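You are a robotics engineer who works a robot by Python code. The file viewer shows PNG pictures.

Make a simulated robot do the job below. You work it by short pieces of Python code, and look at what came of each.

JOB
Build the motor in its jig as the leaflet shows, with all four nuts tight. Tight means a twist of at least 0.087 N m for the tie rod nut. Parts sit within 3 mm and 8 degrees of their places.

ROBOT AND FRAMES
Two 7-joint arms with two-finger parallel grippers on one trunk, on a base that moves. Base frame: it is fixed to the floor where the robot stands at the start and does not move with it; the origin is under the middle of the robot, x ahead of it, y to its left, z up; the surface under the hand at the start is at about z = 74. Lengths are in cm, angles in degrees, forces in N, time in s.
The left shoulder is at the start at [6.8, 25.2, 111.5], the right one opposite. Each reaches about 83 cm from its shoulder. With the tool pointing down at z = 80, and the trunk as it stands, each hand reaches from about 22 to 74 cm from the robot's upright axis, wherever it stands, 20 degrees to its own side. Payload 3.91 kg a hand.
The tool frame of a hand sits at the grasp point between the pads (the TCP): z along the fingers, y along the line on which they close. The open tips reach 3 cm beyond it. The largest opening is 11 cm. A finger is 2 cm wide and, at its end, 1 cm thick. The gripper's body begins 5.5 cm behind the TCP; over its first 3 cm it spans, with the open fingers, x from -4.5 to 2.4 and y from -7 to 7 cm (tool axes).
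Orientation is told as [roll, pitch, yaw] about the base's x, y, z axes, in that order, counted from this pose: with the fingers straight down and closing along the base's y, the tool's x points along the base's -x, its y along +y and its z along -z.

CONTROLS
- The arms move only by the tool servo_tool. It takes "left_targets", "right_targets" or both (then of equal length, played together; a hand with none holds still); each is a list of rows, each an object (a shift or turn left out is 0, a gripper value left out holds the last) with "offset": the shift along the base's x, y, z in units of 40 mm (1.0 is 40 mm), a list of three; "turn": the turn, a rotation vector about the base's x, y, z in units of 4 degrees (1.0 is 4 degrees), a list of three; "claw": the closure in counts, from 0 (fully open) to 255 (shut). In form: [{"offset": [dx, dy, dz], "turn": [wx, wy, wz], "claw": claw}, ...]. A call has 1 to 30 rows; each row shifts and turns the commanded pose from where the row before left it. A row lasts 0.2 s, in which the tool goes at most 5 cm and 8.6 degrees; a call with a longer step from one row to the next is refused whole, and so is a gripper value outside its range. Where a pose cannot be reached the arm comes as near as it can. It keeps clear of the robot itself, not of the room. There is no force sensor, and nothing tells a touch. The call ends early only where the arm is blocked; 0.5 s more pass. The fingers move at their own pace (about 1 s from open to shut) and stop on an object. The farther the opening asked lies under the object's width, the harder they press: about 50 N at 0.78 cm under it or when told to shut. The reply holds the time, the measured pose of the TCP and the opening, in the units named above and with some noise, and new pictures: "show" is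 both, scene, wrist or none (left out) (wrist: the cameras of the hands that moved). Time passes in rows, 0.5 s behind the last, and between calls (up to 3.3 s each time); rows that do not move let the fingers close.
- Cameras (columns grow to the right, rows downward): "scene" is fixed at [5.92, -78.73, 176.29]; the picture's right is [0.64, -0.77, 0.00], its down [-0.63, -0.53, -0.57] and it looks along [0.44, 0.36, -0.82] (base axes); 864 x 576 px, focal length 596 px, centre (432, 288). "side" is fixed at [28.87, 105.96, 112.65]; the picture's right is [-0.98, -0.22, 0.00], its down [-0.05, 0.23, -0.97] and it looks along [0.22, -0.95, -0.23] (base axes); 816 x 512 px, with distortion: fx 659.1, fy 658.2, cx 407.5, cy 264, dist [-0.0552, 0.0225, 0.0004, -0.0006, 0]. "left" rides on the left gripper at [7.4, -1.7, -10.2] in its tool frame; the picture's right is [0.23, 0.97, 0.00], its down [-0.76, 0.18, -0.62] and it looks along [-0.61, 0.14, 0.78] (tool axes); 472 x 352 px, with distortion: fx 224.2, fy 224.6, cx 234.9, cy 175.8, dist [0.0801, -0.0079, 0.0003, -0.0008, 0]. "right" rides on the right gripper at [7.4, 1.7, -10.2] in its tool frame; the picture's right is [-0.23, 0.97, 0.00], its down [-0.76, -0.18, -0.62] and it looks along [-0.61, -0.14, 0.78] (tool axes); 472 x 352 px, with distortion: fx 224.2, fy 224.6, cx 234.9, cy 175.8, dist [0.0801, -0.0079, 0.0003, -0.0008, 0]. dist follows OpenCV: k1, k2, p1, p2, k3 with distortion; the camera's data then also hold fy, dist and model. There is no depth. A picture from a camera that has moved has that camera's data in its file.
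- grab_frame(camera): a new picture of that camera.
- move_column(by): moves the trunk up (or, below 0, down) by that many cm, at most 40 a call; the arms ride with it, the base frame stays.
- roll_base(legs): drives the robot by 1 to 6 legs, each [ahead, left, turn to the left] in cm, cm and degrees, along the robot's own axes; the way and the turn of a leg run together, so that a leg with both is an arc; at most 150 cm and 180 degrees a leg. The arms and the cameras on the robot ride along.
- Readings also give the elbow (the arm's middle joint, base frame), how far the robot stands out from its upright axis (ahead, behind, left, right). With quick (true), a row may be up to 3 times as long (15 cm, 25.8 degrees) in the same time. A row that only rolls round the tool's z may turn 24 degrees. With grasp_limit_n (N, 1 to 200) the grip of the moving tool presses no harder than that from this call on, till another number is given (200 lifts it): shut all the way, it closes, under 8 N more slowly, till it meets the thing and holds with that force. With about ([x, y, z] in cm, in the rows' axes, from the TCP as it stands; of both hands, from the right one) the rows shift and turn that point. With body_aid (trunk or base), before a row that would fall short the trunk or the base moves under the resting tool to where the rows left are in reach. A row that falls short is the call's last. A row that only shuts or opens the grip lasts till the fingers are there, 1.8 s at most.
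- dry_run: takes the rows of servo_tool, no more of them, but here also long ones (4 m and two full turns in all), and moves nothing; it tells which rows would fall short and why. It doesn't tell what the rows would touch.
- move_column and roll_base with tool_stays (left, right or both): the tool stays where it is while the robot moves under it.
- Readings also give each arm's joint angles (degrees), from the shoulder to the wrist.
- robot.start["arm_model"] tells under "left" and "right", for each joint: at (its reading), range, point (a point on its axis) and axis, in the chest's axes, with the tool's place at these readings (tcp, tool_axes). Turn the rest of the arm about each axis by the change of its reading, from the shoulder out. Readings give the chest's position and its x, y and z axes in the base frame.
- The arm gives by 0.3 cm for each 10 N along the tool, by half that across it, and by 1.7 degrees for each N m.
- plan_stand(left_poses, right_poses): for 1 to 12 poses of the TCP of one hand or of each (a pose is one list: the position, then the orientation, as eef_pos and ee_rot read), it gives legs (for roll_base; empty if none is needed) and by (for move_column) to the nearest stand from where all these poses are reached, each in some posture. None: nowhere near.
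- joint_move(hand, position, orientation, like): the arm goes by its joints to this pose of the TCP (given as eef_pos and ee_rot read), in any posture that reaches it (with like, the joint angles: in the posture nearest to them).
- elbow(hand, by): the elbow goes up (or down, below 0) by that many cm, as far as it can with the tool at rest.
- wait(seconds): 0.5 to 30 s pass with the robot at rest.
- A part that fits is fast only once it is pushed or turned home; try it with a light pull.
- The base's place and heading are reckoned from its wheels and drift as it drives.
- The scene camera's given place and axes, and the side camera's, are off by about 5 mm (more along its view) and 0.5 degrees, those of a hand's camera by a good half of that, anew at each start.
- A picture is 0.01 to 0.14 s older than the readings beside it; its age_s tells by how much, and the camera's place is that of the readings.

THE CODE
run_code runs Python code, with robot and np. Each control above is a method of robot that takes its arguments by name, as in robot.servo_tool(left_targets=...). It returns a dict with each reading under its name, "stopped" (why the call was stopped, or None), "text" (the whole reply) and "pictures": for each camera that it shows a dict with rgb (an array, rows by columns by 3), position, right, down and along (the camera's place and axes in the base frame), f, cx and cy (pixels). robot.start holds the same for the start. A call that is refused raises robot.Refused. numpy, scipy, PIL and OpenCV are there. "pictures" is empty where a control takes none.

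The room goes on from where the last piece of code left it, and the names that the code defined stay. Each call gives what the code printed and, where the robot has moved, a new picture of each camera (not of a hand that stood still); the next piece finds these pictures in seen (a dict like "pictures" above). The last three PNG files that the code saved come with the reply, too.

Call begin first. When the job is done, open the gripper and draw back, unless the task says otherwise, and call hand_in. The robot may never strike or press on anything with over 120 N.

Request:
begin()

```text
The code runs in /workdir/runs/start0.
t: 0.0
left_eef_pos: [43.22, -0.07, 111.19]
left_ee_rot: [0.1, 0.0, 0.0]
left_finger_gap: 10.96
left_joint angles: [125.4, 8.6, -65.1, 94.0, 99.3, -115.2, 88.9]
left_elbow: [39.74, 27.32, 116.48]
right_eef_pos: [27.82, -40.52, 105.37]
right_ee_rot: [0.1, 0.0, 0.0]
right_finger_gap: 11.01
right_joint angles: [-10.1, 83.7, 71.3, 137.3, 111.7, -115.2, 46.8]
right_elbow: [6.85, -58.74, 110.75]
trunk travel left (down, up): [-38.0, 13.5]
robot x, y, heading: [0.1, 0.08, -0.4]
stands out: [48.5, 29.8, 34.1, 65.5]
chest position: [5.0, -0.07, 112.53]
chest axes: [[0.878, 0.0, -0.4787], [0.0, 1.0, 0.0], [0.4787, 0.0, 0.878]]
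at 0 s; pictures: scene, right, left, side
```

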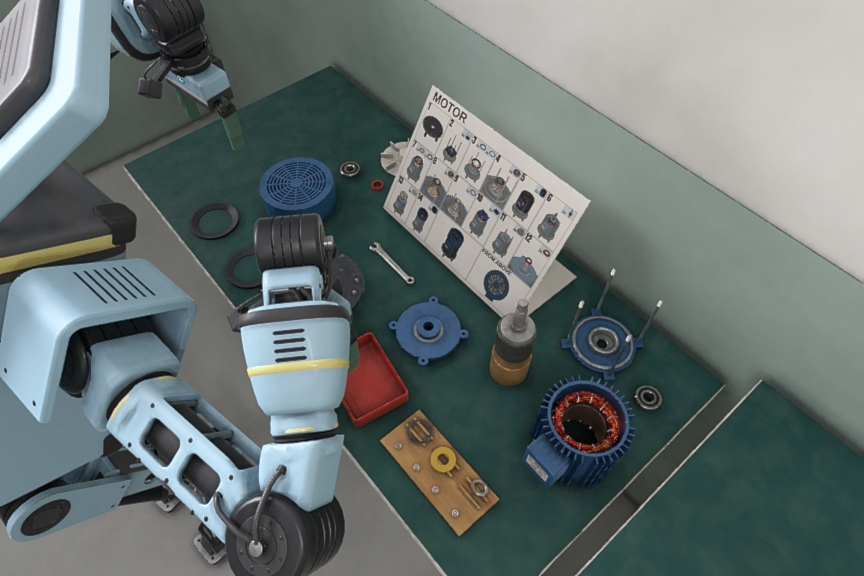

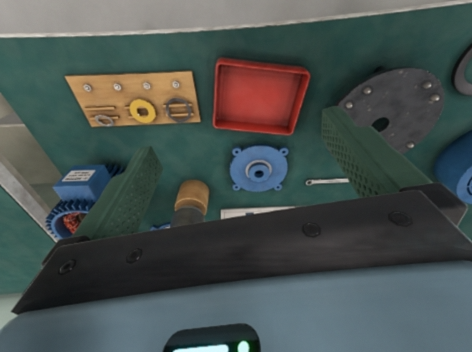

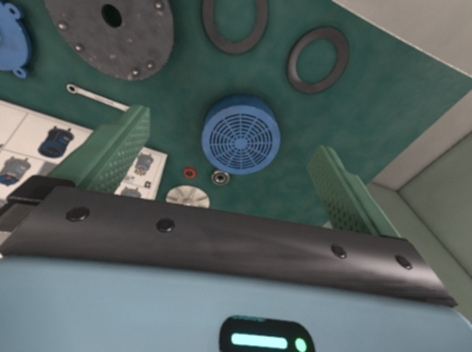

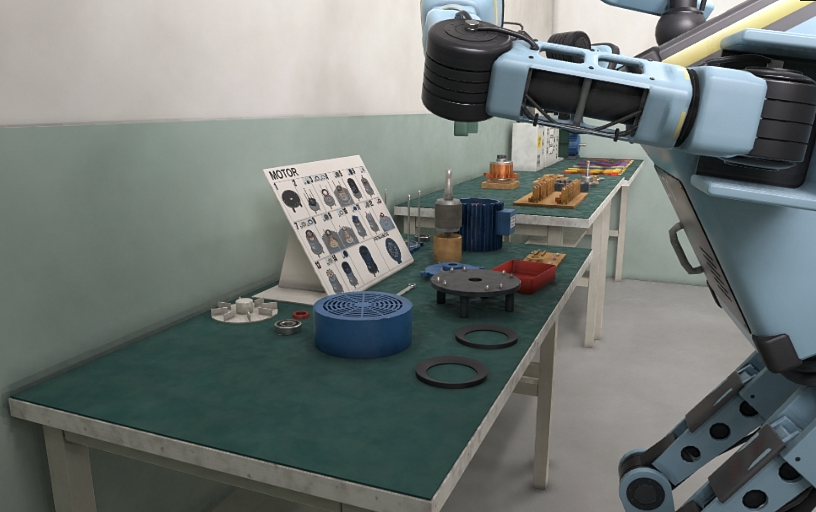

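```python
import cv2, numpy as np, time, json
from PIL import Image
st=robot.start
print(st.keys())
for k,v in st['pictures'].items():
    print(k,{a:(b if a!='rgb' else b.shape) for a,b in v.items()})
print(st['arm_model'])
def crop(p,box,s,name):
    im=p['rgb'] if isinstance(p,dict) else p
    x0,y0,x1,y1=box
    c=im[y0:y1,x0:x1]
    c=cv2.resize(c,None,fx=s,fy=s,interpolation=cv2.INTER_CUBIC)
    Image.fromarray(c).save(name)
P0=st['pictures']
crop(P0['scene'],(375,75,605,325),5,'a.png')
crop(P0['scene'],(340,260,700,550),3.5,'b.png')
crop(P0['side'],(200,140,600,400),3.5,'c.png')
```

```text
dict_keys(['stopped', 'text', 't', 'left_eef_pos', 'left_ee_rot', 'left_finger_gap', 'left_joint angles', 'left_elbow', 'right_eef_pos', 'right_ee_rot', 'right_finger_gap', 'right_joint angles', 'right_elbow', 'trunk travel left (down, up)', 'robot x, y, heading', 'stands out', 'chest position', 'chest axes', 'pictures', 'arm_model'])
scene {'position': array([  5.92, -78.73, 176.29]), 'right': array([ 0.6391, -0.7691,  0.    ]), 'down': array([-0.6339, -0.5268, -0.5663]), 'along': array([ 0.4355,  0.3619, -0.8242]), 'f': 595.9, 'cx': 432.0, 'cy': 288.0, 'age_s': 0.092, 'rgb': (576, 864, 3)}
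right {'position': array([ 20.54, -38.98, 115.65]), 'right': array([ 2.253e-01,  9.743e-01, -1.000e-04]), 'down': array([ 0.762 , -0.1761,  0.6232]), 'along': array([ 0.6071, -0.1404, -0.7821]), 'f': 224.2, 'cx': 234.9, 'cy': 175.8, 'fy': 224.6, 'dist': array([ 0.0801, -0.0079,  0.0003, -0.0008,  0.    ]), 'model': 'radial', 'age_s': 0.096, 'rgb': (352, 472, 3)}
left {'position': array([ 35.91,  -1.81, 121.35]), 'right': array([-2.259e-01,  9.741e-01,  3.000e-04]), 'down': array([0.7615, 0.1765, 0.6238]), 'along': array([ 0.6076,  0.1412, -0.7816]), 'f': 224.2, 'cx': 234.9, 'cy': 175.8, 'fy': 224.6, 'dist': array([ 0.0801, -0.0079,  0.0003, -0.0008,  0.    ]), 'model': 'radial', 'age_s': 0.076, 'rgb': (352, 472, 3)}
side {'position': array([ 28.87, 105.96, 112.65]), 'right': array([-0.9752, -0.2214,  0.    ]), 'down': array([-0.0516,  0.2271, -0.9725]), 'along': array([ 0.2153, -0.9484, -0.2329]), 'f': 659.1, 'cx': 407.5, 'cy': 264.0, 'fy': 658.2, 'dist': array([-0.0552,  0.0225,  0.0004, -0.0006,  0.    ]), 'model': 'radial', 'age_s': 0.07, 'rgb': (512, 816, 3)}
{'left': {'at': [125.35, 8.62, -65.09, 94.01, 99.3, -115.17, 88.95], 'range': [[-66.0, 170.0], [-23.0, 147.0], [-147.0, 147.0], [2.0, 144.0], [-164.0, 164.0], [-115.0, 115.0], [-172.0, 172.0]], 'point': [[2.0, 18.2, 0.0], [2.0, 25.2, 0.0], [10.05, 26.7, 5.71], [28.44, 27.5, 20.31], [28.97, 18.86, 25.85], [25.02, -0.05, 33.82], [27.65, -0.04, 28.99]], 'axis': [[0.0, -1.0, 0.0], [-0.5786, 0.0, 0.8156], [-0.8064, -0.1498, -0.5721], [0.5763, -0.4165, -0.7032], [0.1889, 0.905, -0.3811], [-0.8778, -0.0183, -0.4787], [-0.4788, -0.0002, 0.8779]], 'slides': [False, False, False, False, False, False, False], 'tcp': [34.12, -0.04, 17.13], 'tool_axes': [[-0.8779, 0.0, -0.4788], [-0.0001, 1.0, 0.0002], [0.4788, 0.0002, -0.8779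]]}, 'right': {'at': [-10.11, 83.75, 71.33, 137.28, 111.73, -115.17, 46.84], 'range': [[-66.0, 170.0], [-23.0, 147.0], [-147.0, 147.0], [2.0, 144.0], [-164.0, 164.0], [-115.0, 115.0], [-172.0, 172.0]], 'point': [[2.0, -18.2, 0.0], [2.0, -25.2, 0.0], [1.81, -35.12, -1.07], [2.8, -58.59, -0.96], [7.17, -54.35, 7.33], [14.27, -40.56, 21.32], [16.9, -40.56, 16.49]], 'axis': [[0.0, -1.0, 0.0], [-0.9845, 0.0, 0.1756], [-0.0191, -0.994, -0.1073], [-0.8768, -0.0349, 0.4795], [0.34, 0.6603, 0.6697], [0.6404, -0.684, 0.3493], [0.4787, -0.0001, -0.878]], 'slides': [False, False, False, False, False, False, False], 'tcp': [23.37, -40.56, 4.64], 'tool_axes': [[-0.878, 0.0, -0.4787], [0.0001, 1.0, -0.0001], [0.4787, -0.0001, -0.878]]}}
at 0 s; pictures: a.png, b.png, c.png
```

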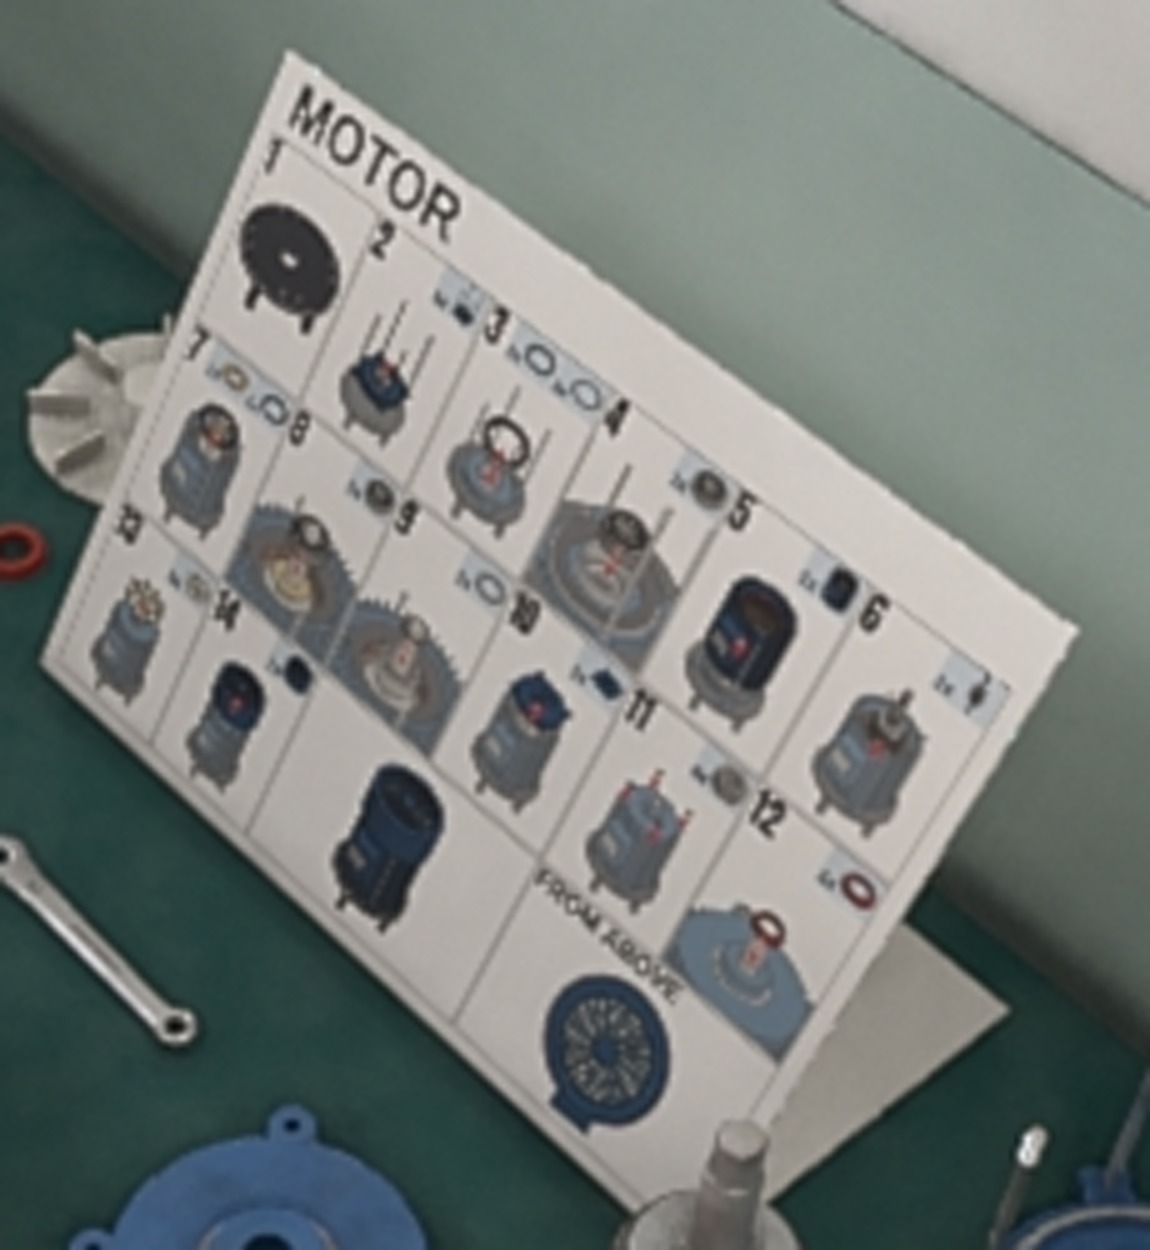

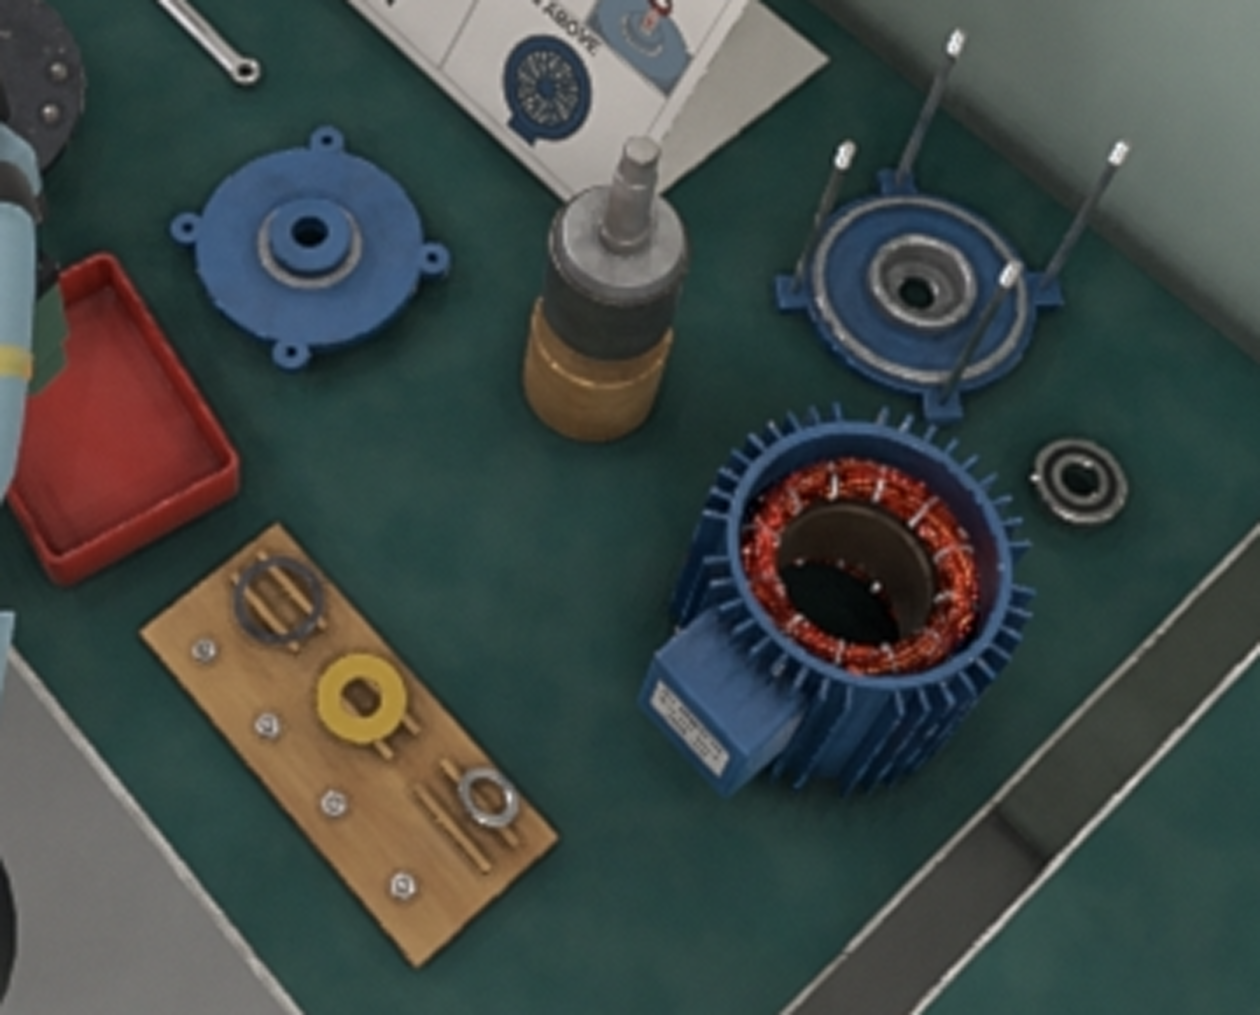

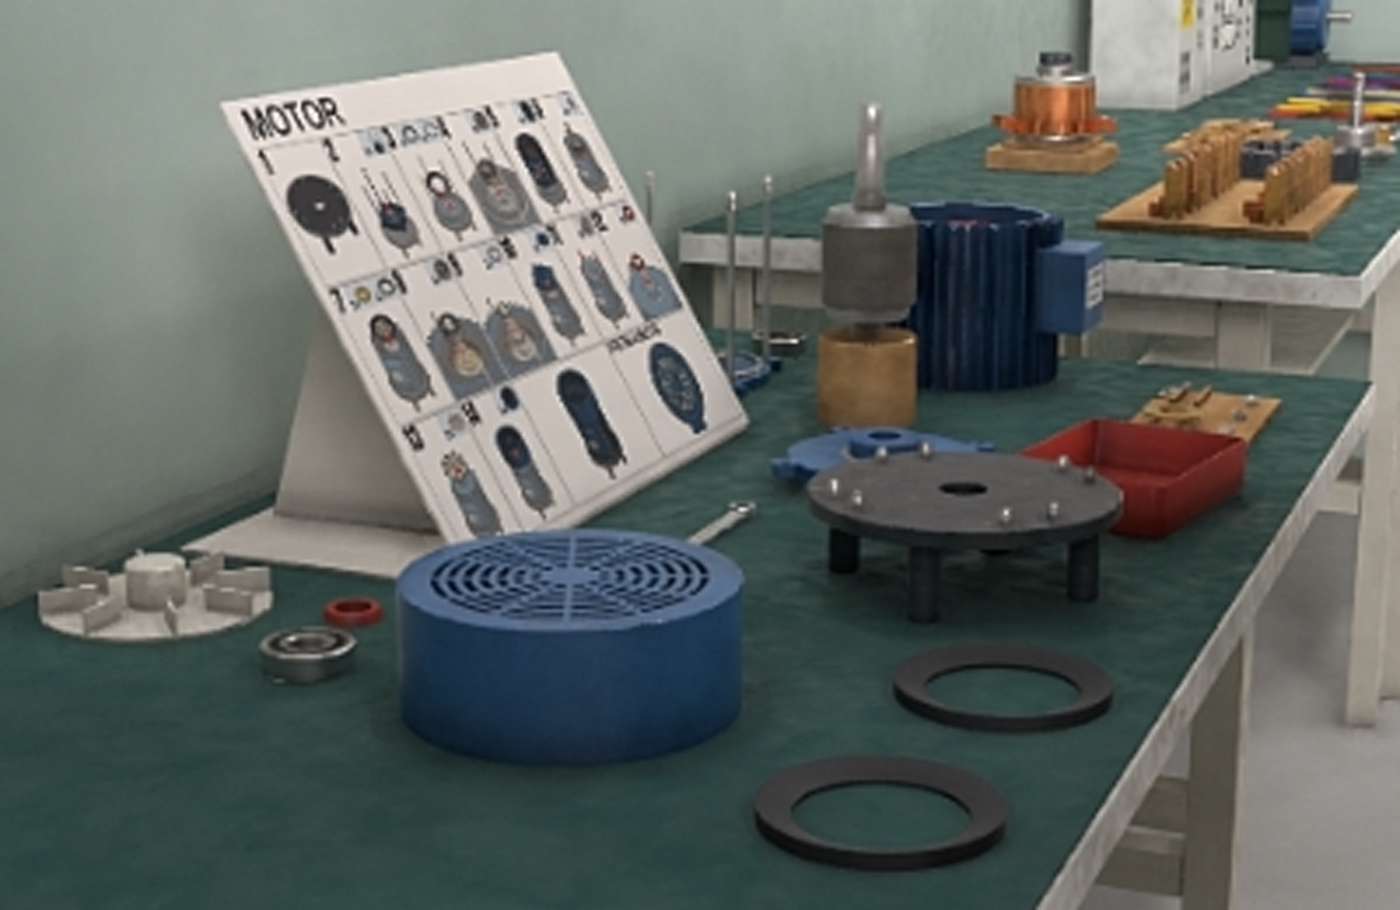

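```python
from scipy.spatial.transform import Rotation as Rot
np.set_printoptions(precision=2,suppress=True,linewidth=160)
def Kd(p):
    K=np.array([[p['f'],0,p['cx']],[0,p.get('fy',p['f']),p['cy']],[0,0,1.]])
    d=np.array(p.get('dist',np.zeros(5)),float)
    return K,d
def camR(p):
    R=np.array([p['right'],p['down'],p['along']],float).T
    u,s,vt=np.linalg.svd(R); return u@vt
def ray(p,uv):
    K,d=Kd(p)
    uv=np.array(uv,float).reshape(-1,1,2)
    n=cv2.undistortPointsIter(uv,K,d,None,None,(3,50,1e-10)).reshape(-1,2)
    v=np.c_[n,np.ones(len(n))]@camR(p).T
    return v/np.linalg.norm(v,axis=1,keepdims=True)
def onz(p,uv,z):
    v=ray(p,uv); o=np.array(p['position'],float)
    r=o+v*((z-o[2])/v[:,2:3])
    return r[0] if len(r)==1 else r
def proj(p,X):
    K,d=Kd(p); X=np.array(X,float).reshape(-1,3)
    Xc=(X-p['position'])@camR(p)
    uv,_=cv2.projectPoints(Xc,np.zeros(3),np.zeros(3),K,d)
    uv=uv.reshape(-1,2)
    return uv[0] if len(uv)==1 else uv
def tri(obs):
    A=np.zeros((3,3));b=np.zeros(3)
    for p,uv in obs:
        v=ray(p,uv)[0];M=np.eye(3)-np.outer(v,v);A+=M;b+=M@np.array(p['position'])
    X=np.linalg.solve(A,b)
    return X,[np.round(proj(p,X)-uv,1) for p,uv in obs]
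S=P0['scene'];D=P0['side']
for n,uv,z in [('tbl1',(125,163),74),('tbl2',(332,66),74),('tbl3',(725,385),74),('tbl4',(443,575),74),('leafBL',(383,207),74),('leafBR',(510,323),74),
 ('rear shield',(428,329),75),('rotor stand',(510,369),74),('front shield',(603,342),75),('bearingR',(648,397),75),('stator',(588,418),86),('nut1',(398,446),75),('nut4',(455,513),75),('wave',(420,431),76),('yellow',(443,459),76),('ring',(479,488),76),
 ('wr1',(375,247),74.5),('wr2',(410,280),74.5),('cover',(297,180),80),('bearingL',(349,169),75),('red',(377,185),74.5),('fan',(400,158),75),('ringA',(215,220),74.5),('ringB',(249,268),74.5)]:
    print(n,onz(S,uv,z))
print(tri([(S,(433,85)),(D,(263,169))]),tri([(S,(590,201)),(D,(359,155))]))
print('rotor top',tri([(S,(523,303)),(D,(449,170))]))
print('cover top',tri([(S,(297,181)),(D,(363,304))]))
print('jig',tri([(P0['left'],(111,15)),(D,(475,279)),(P0['right'],(380,124))]))
```

```text
tbl1 [40.61 47.23 74.  ]
tbl2 [100.07  35.9   74.  ]
tbl3 [ 78.09 -90.11  74.  ]
tbl4 [ 19.16 -69.96  74.  ]
leafBL [ 70.14 -10.73  74.  ]
leafBR [ 63.41 -51.26  74.  ]
rear shield [ 51.41 -39.91  75.  ]
rotor stand [ 55.07 -57.2   74.  ]
front shield [ 70.88 -67.92  75.  ]
bearingR [ 66.1  -80.17  75.  ]
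stator [ 50.18 -74.38  86.  ]
nut1 [ 29.93 -51.06  75.  ]
nut4 [ 27.47 -65.72  75.  ]
wave [ 34.18 -52.51  76.  ]
yellow [ 32.9  -58.75  76.  ]
ring [ 32.93 -66.42  76.  ]
wr1 [ 60.1  -17.58  74.5 ]
wr2 [ 58.33 -29.2   74.5 ]
cover [60.05  5.56 80.  ]
bearingL [73.31  3.06 75.  ]
red [74.04 -5.3  74.5 ]
fan [83.91 -3.83 75.  ]
ringA [42.79 15.35 74.5 ]
ringB [38.85 -0.89 74.5 ]
(array([ 84.7 , -13.63, 100.57]), [array([ 0.4, -1.9]), array([1.3, 1.5])]) (array([ 77.59, -54.62, 100.57]), [array([ 0.7, -1.8]), array([1. , 0.9])])
rotor top (array([ 55.03, -56.85,  97.16]), [array([ 0.8, -1.4]), array([0.9, 0.6])])
cover top (array([59.48,  4.82, 80.55]), [array([-0.1,  0.2]), array([-0.2, -0.1])])
jig (array([ 43.36, -18.87,  79.52]), [array([-0.6,  1.4]), array([1.4, 0.9]), array([0.7, 0.6])])
at 0 s; pictures: none, as the robot has not moved
```

```python
R0=np.diag([-1.,1,-1])
def RPY(r,p,y): return Rot.from_euler('xyz',[r,p,y],degrees=True).as_matrix()@R0
def toRPY(R): return Rot.from_matrix(R@R0).as_euler('xyz',degrees=True)
def Rz(a): return Rot.from_euler('z',a,degrees=True).as_matrix()
def Rv(v): return Rot.from_rotvec(np.array(v,float),degrees=True).as_matrix()
LAST=dict(st)
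CMD={h:[np.array(st[h+'_eef_pos'],float),RPY(*st[h+'_ee_rot'])] for h in('left','right')}
def upd(r):
    LAST.update({k:v for k,v in r.items()}); return r
def meas(h,r=None):
    r=r or LAST
    return np.array(r[h+'_eef_pos'],float),RPY(*r[h+'_ee_rot'])
def sync(h=None):
    for k in ([h] if h else ['left','right']): CMD[k]=list(meas(k))
def mkrows(p0,Ra,p1,Rb,step=3.0,astep=7.0,n=None):
    dv=Rot.from_matrix(Rb@Ra.T).as_rotvec(degrees=True); dp=np.array(p1,float)-p0
    if n is None: n=max(1,int(np.ceil(max(np.linalg.norm(dp)/step,np.linalg.norm(dv)/astep)-1e-9)))
    return [{'offset':(dp/n/4).tolist(),'turn':(dv/n/4).tolist()} for i in range(n)]
def status(h):
    p,R=meas(h)
    print(h,'pos',p,'rpy',np.array(LAST[h+'_ee_rot']),'gap',LAST[h+'_finger_gap'],'err',p-CMD[h][0],Rot.from_matrix(R@CMD[h][1].T).as_rotvec(degrees=True),'J',LAST[h+'_joint angles'],'t',LAST['t'])
def play(h,rows,quiet=False,**kw):
    r=None
    for i in range(0,len(rows),30):
        ch=rows[i:i+30]
        r=upd(robot.servo_tool(**{h+'_targets':ch},**kw))
        if r['stopped']:
            print('STOPPED',r['stopped']); sync(h); break
        for w in ch:
            CMD[h][0]=CMD[h][0]+4*np.array(w.get('offset',[0,0,0]),float)
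            CMD[h][1]=Rv(4*np.array(w.get('turn',[0,0,0]),float))@CMD[h][1]
    if not quiet: status(h)
    return r
def go(h,p=None,R=None,step=3.0,astep=7.0,claw=None,n=None,**kw):
    p=CMD[h][0] if p is None else np.array(p,float)
    R=CMD[h][1] if R is None else (RPY(*R) if np.ndim(R)==1 else R)
    rows=mkrows(CMD[h][0],CMD[h][1],p,R,step,astep,n)
    if claw is not None: rows[0]['claw']=claw
    return play(h,rows,**kw)
def dry(h,wps):
    p,R=CMD[h];rows=[]
    for q,Q in wps:
        Q=RPY(*Q) if np.ndim(Q)==1 else Q
        rows+=mkrows(p,R,q,Q,15,30);p,R=np.array(q,float),Q
    r=robot.dry_run(**{h+'_targets':rows}); print(r['text']); return r
def grab(c):
    r=robot.grab_frame(camera=c)
    return r['pictures'][c] if 'pictures' in r else r
r=robot.grab_frame(camera='left'); print(r.keys()); print(r['text'])
r=dry('left',[([60,-15,100],[0,-35,-10]),([62,-25,90],[0,-35,-10])])
```

```text
dict_keys(['stopped', 'text', 'taken', 'pictures'])
taken
left hand would fall short: row 3 (row 3: the arm would meet the robot's body; short by 12.0 cm and 0.0 degrees; no clear posture reaches the last pose from here; it does with the base 0.0 cm ahead and -10.0 to the left; it does with the tool turned by [-21.0, -18.0, -12.0] degrees about the base axes; with body_aid the robot looks for a place from which the rows are in reach)
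at 0 s; pictures: scene, side
```

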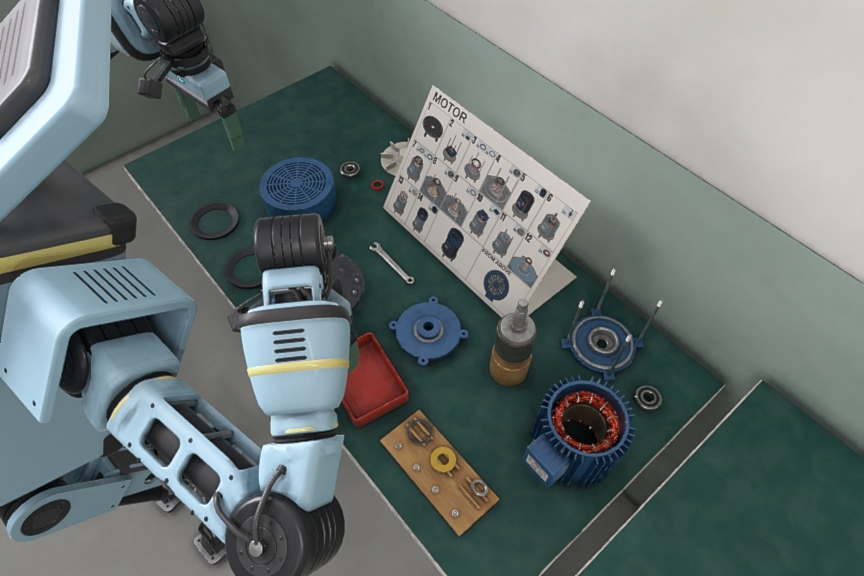

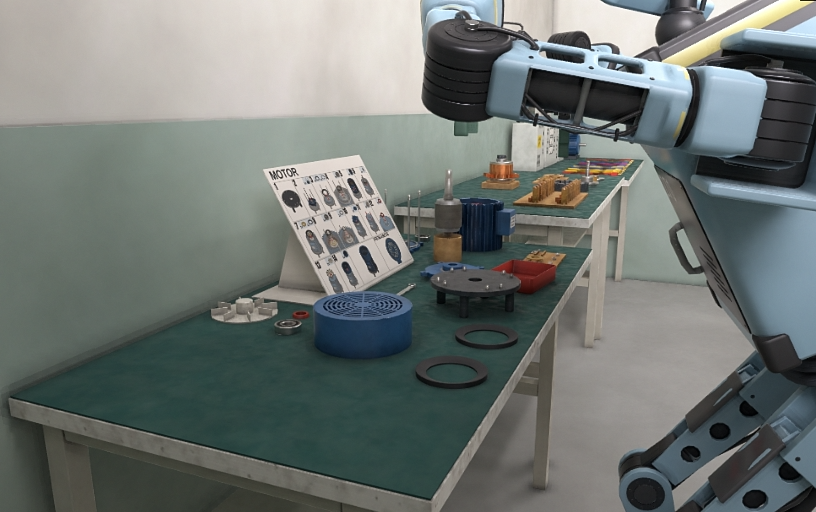

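```python
r=dry('right',[([58,-30,100],[0,-35,-10]),([64,-32,92],[0,-35,-10])])
r=go('right',[58,-30,98],[0,-35,-10]); print(r['text'])
p=grab('right')
Image.fromarray(cv2.resize(p['rgb'][::-1,::-1],None,fx=3,fy=3,interpolation=cv2.INTER_CUBIC)).save('a.png')
```

```text
every row is in reach
right pos [ 57.75 -30.02  97.99] rpy [ -0.1 -34.8  -9.9] gap 11.01 err [-0.25 -0.02 -0.01] [-0.05  0.21  0.04] J [-34.3, 126.3, 59.6, 112.9, 67.0, -64.3, 75.4] t 2.8
t: 2.8
left_eef_pos: [43.2, -0.1, 111.21]
left_ee_rot: [0.1, 0.0, 0.0]
left_finger_gap: 10.96
left_joint angles: [125.5, 8.6, -65.0, 93.9, 99.4, -115.2, 89.0]
left_elbow: [39.42, 27.38, 116.88]
right_eef_pos: [57.75, -30.02, 97.99]
right_ee_rot: [-0.1, -34.8, -9.9]
right_finger_gap: 11.01
right_joint angles: [-34.3, 126.3, 59.6, 112.9, 67.0, -64.3, 75.4]
right_elbow: [26.72, -50.49, 120.11]
right joints allow a turn about the tool's z of: [100.0, -260.0]
trunk travel left (down, up): [-38.0, 13.5]
robot x, y, heading: [0.1, 0.08, -0.4]
stands out: [61.3, 29.8, 34.1, 58.2]
chest position: [5.13, 0.17, 112.43]
chest axes: [[0.8775, 0.0, -0.4795], [0.0001, 1.0, 0.0001], [0.4795, -0.0001, 0.8775]]
at 3 s; pictures: scene, right, side, a.png
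```

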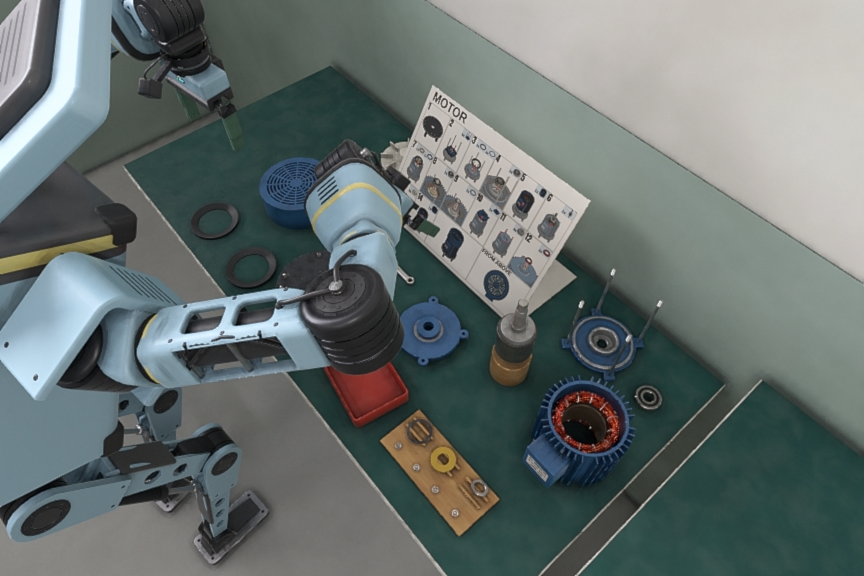

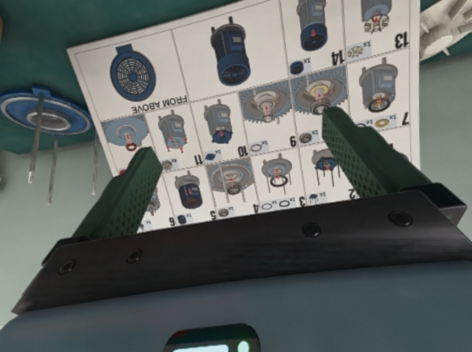

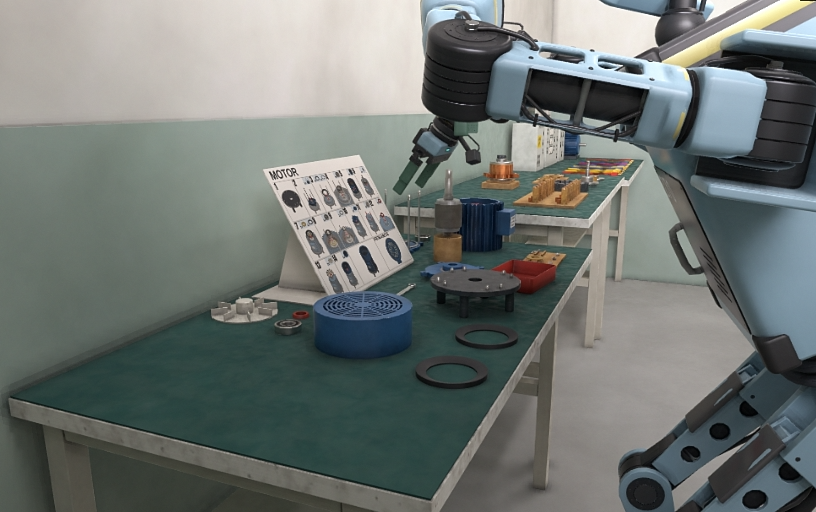

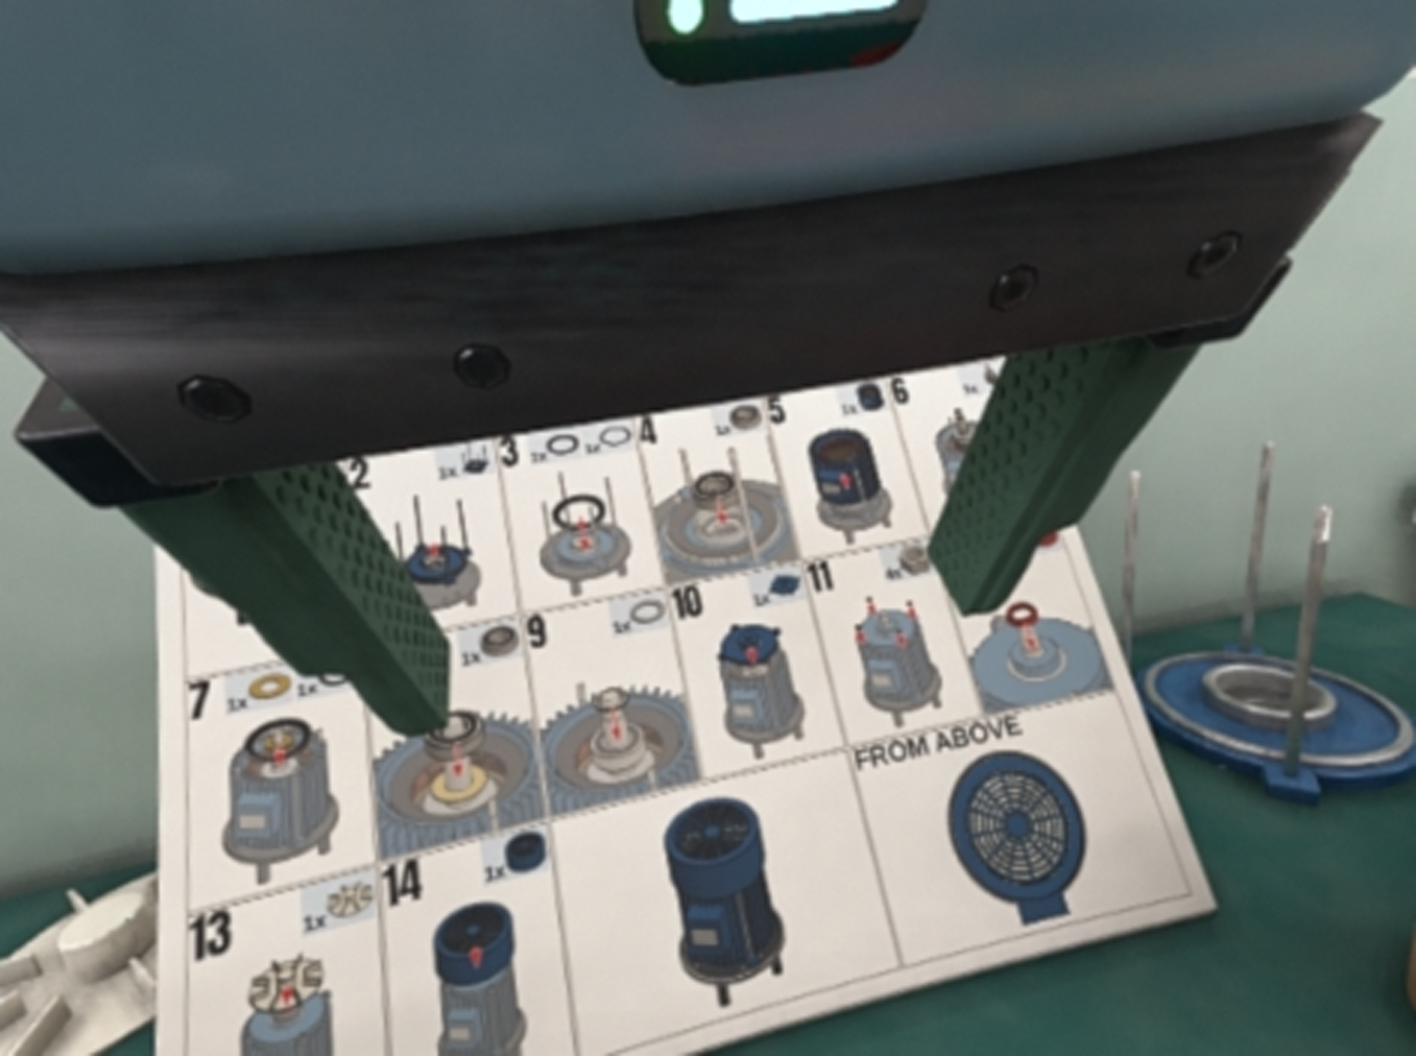

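```python
LB=np.array([70.14,-10.73,74]);Lu=np.array([-0.166,-0.986,0]);Lv=np.array([14.4,-2.9,26.6]);Lv-=Lu*(Lv@Lu);Lv/=np.linalg.norm(Lv);Ln=np.cross(Lu,Lv)
print(Ln)
CAMT={'right':np.array([7.4,1.7,-10.2]),'left':np.array([7.4,-1.7,-10.2])}
def avg(c,n=4):
    ps=[grab(c) for i in range(n)]
    p=dict(ps[-1]); p['rgb']=np.mean([q['rgb'].astype(float) for q in ps],0).round().astype(np.uint8)
    for k in('position','right','down','along'): p[k]=np.mean([q[k] for q in ps],0)
    return p
def rect(p,O,U,V,w,h,s):
    a,b=np.meshgrid(np.arange(int(w*s))/s,np.arange(int(h*s))/s)
    X=O+a[...,None]*U+b[...,None]*V
    uv=proj(p,X.reshape(-1,3)).reshape(a.shape+(2,)).astype(np.float32)
    return cv2.remap(p['rgb'],uv[...,0],uv[...,1],cv2.INTER_CUBIC)
def save(im,n): Image.fromarray(im).save(n)
def leafpose(u,v,d=20):
    R=RPY(0,-45,-10); T=LB+u*Lu+v*Lv
    dirn=R@np.array([-np.sin(np.radians(20)),-0.08,np.cos(np.radians(20))])
    return T-d*dirn-R@CAMT['right'],R
ims=[]
for u,v in[(14,22),(28,22)]:
    q,R=leafpose(u,v); print(q,[(q+R@[0,s,3]-LB)@Ln for s in(-6,6)])
    go('right',q,R,step=2)
    p=avg('right'); ims.append(rect(p,LB+(u-12)*Lu+(v+6.5)*Lv,Lu,-Lv,24,15,60))
save(ims[0],'a.png');save(ims[1],'b.png')
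```

```text
[-0.86  0.15  0.48]
[ 72.69 -25.41  99.73] [np.float64(5.2597196781290245), np.float64(5.178413805911925)]
right pos [ 72.63 -25.45  99.77] rpy [ -0.2 -44.8 -10.2] gap 11.01 err [-0.06 -0.04  0.04] [-0.1   0.22 -0.34] J [-44.2, 146.9, 64.3, 80.5, 64.1, -54.8, 71.0] t 5.0
[ 70.36 -39.22  99.73] [np.float64(5.259719678129021), np.float64(5.178413805911921)]
right pos [ 70.36 -39.1   99.68] rpy [ -0.1 -44.8 -10.1] gap 11.01 err [-0.    0.12 -0.05] [-0.03  0.21 -0.17] J [-41.7, 130.0, 61.8, 83.8, 67.0, -47.9, 57.0] t 6.8
at 7 s; pictures: scene, right, side, a.png, b.png
```

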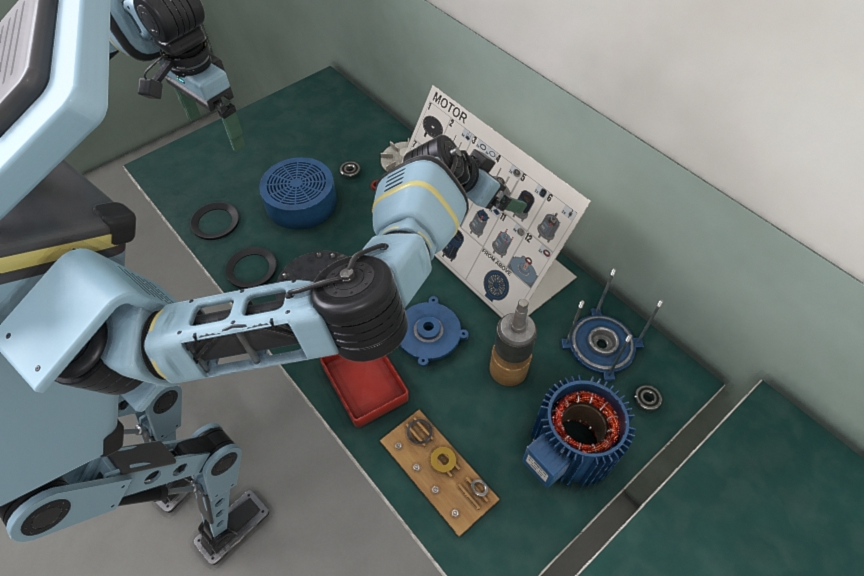

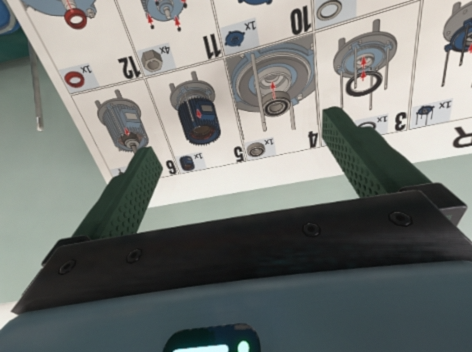

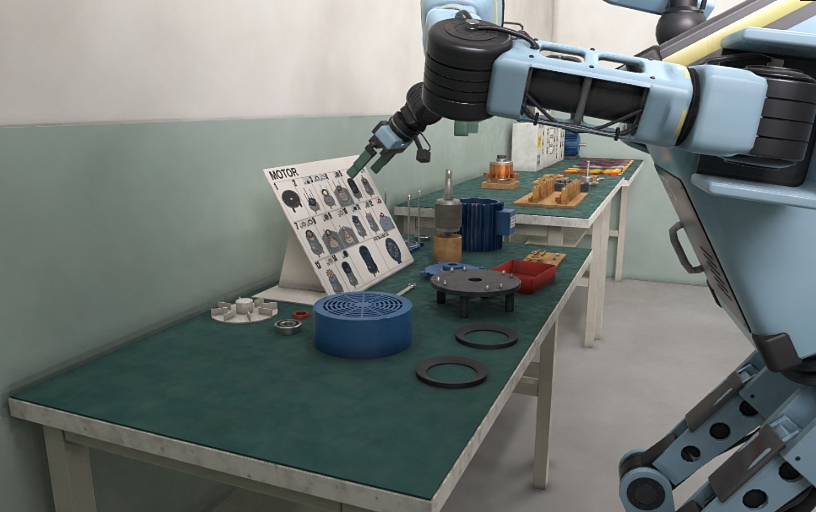

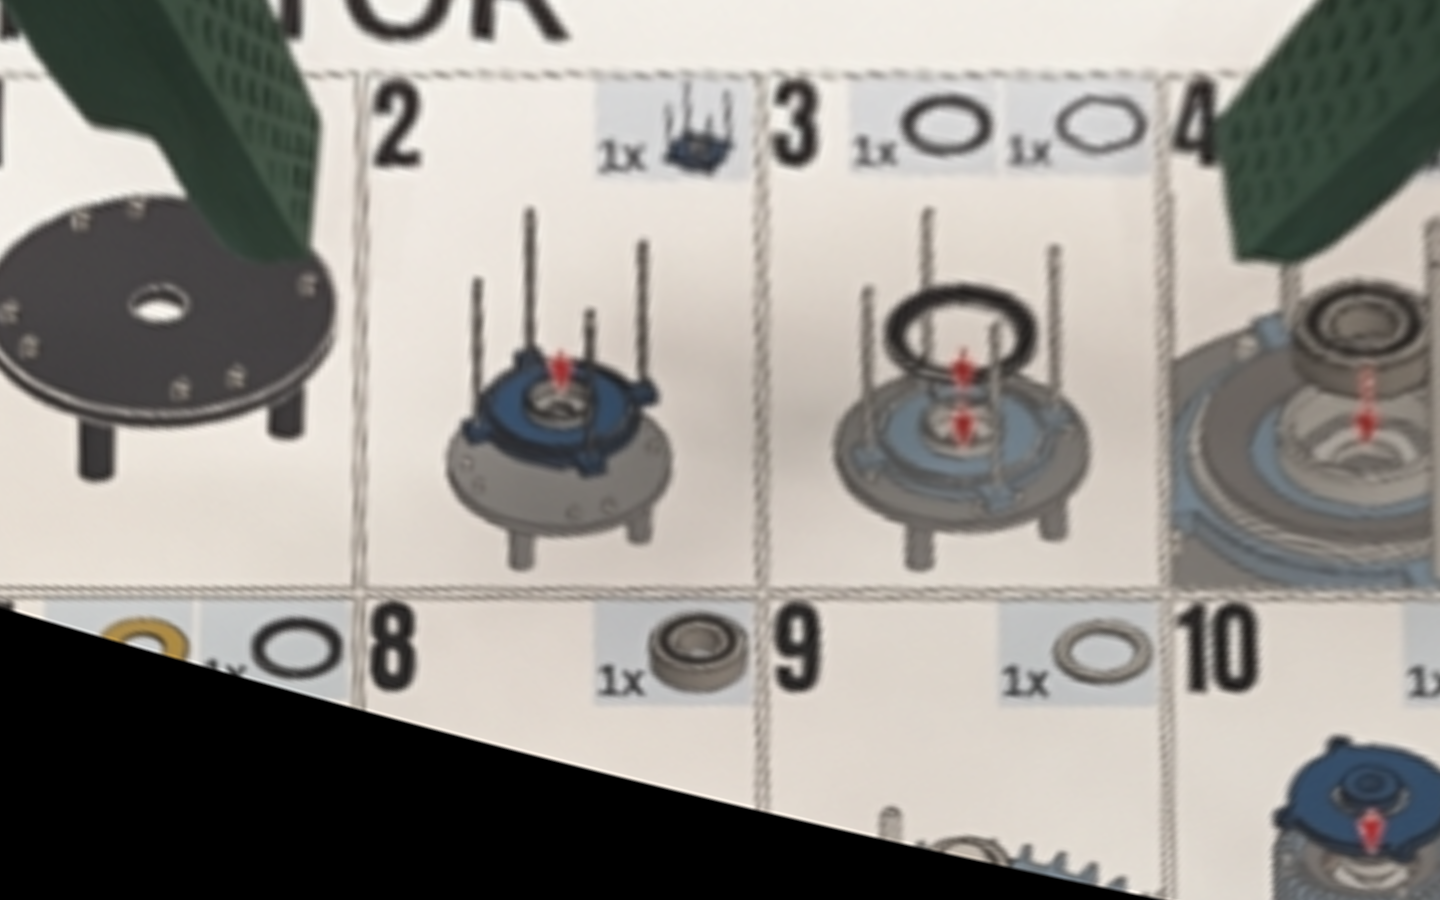

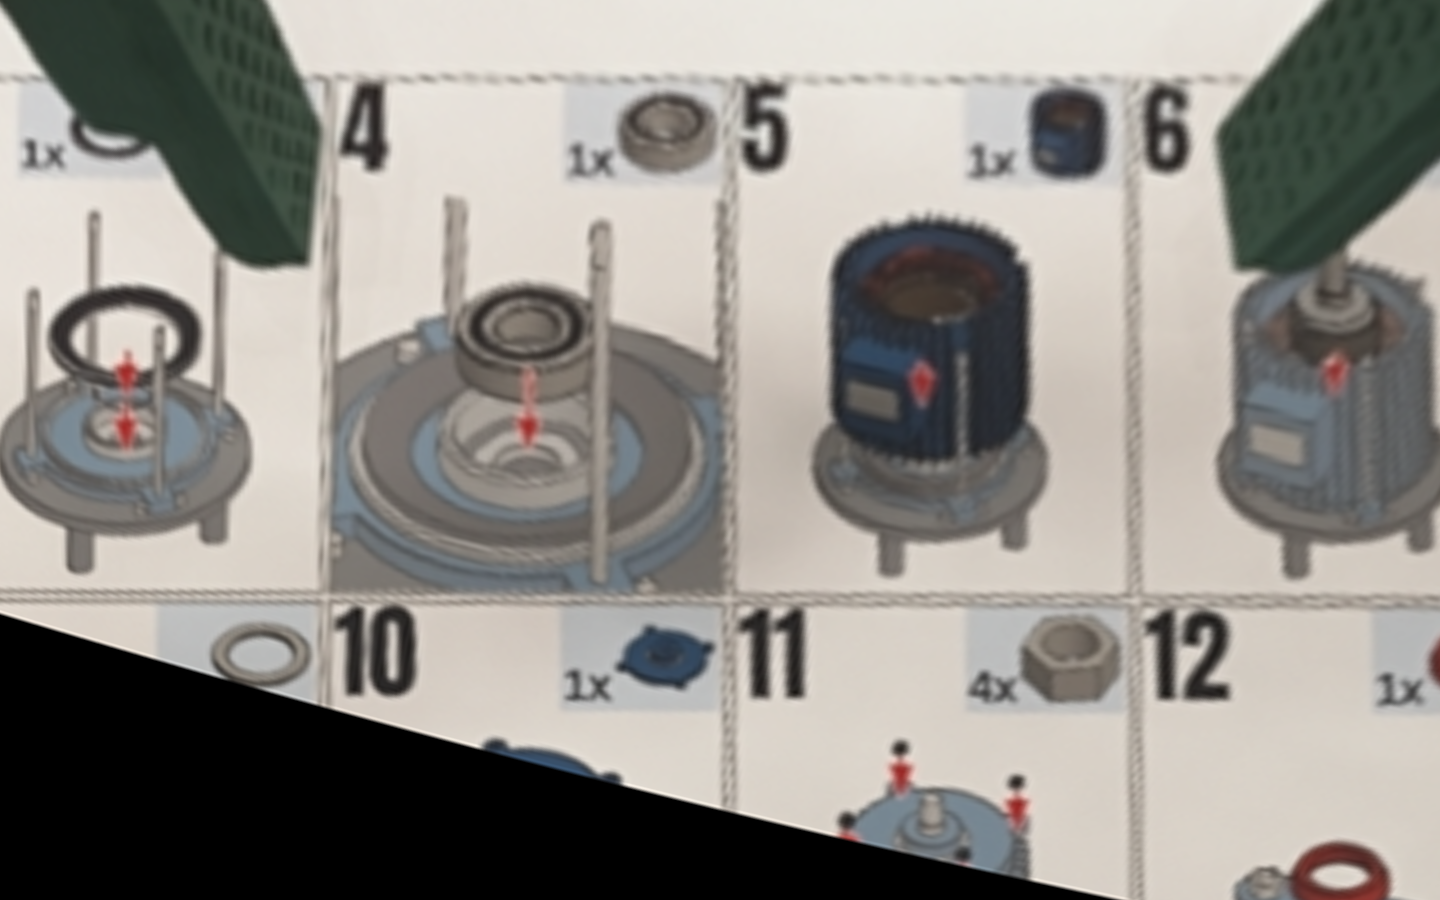

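```python
ims=[]
for u,v in[(30,13.5),(10,13.5),(12,5.5)]:
    q,R=leafpose(u,v); print(q)
    go('right',q,R,step=2)
    p=avg('right'); ims.append(rect(p,LB+(u-12)*Lu+(v+6.5)*Lv,Lu,-Lv,24,13,60))
save(ims[0],'a.png');save(ims[1],'b.png');save(ims[2],'c.png')
```

```text
[ 65.98 -40.51  92.29]
right pos [ 65.85 -40.42  92.06] rpy [ -0.2 -44.8 -10.2] gap 11.01 err [-0.13  0.09 -0.23] [-0.1   0.22 -0.34] J [-47.7, 122.7, 60.0, 94.0, 52.5, -45.0, 68.6] t 8.3
[ 69.3  -20.79  92.29]
right pos [ 69.32 -20.89  92.18] rpy [ -0.1 -44.8 -10.2] gap 11.01 err [ 0.02 -0.1  -0.11] [-0.03  0.21 -0.27] J [-58.1, 146.8, 74.7, 88.4, 47.6, -62.9, 81.3] t 10.8
[ 65.16 -22.12  85.29]
right pos [ 65.01 -22.17  85.25] rpy [ -0.2 -44.9 -10. ] gap 11.01 err [-0.15 -0.05 -0.04] [-0.12  0.12 -0.14] J [-61.4, 143.3, 67.3, 96.3, 37.7, -60.7, 93.2] t 12.2
at 12 s; pictures: scene, right, side, a.png, b.png, c.png
```

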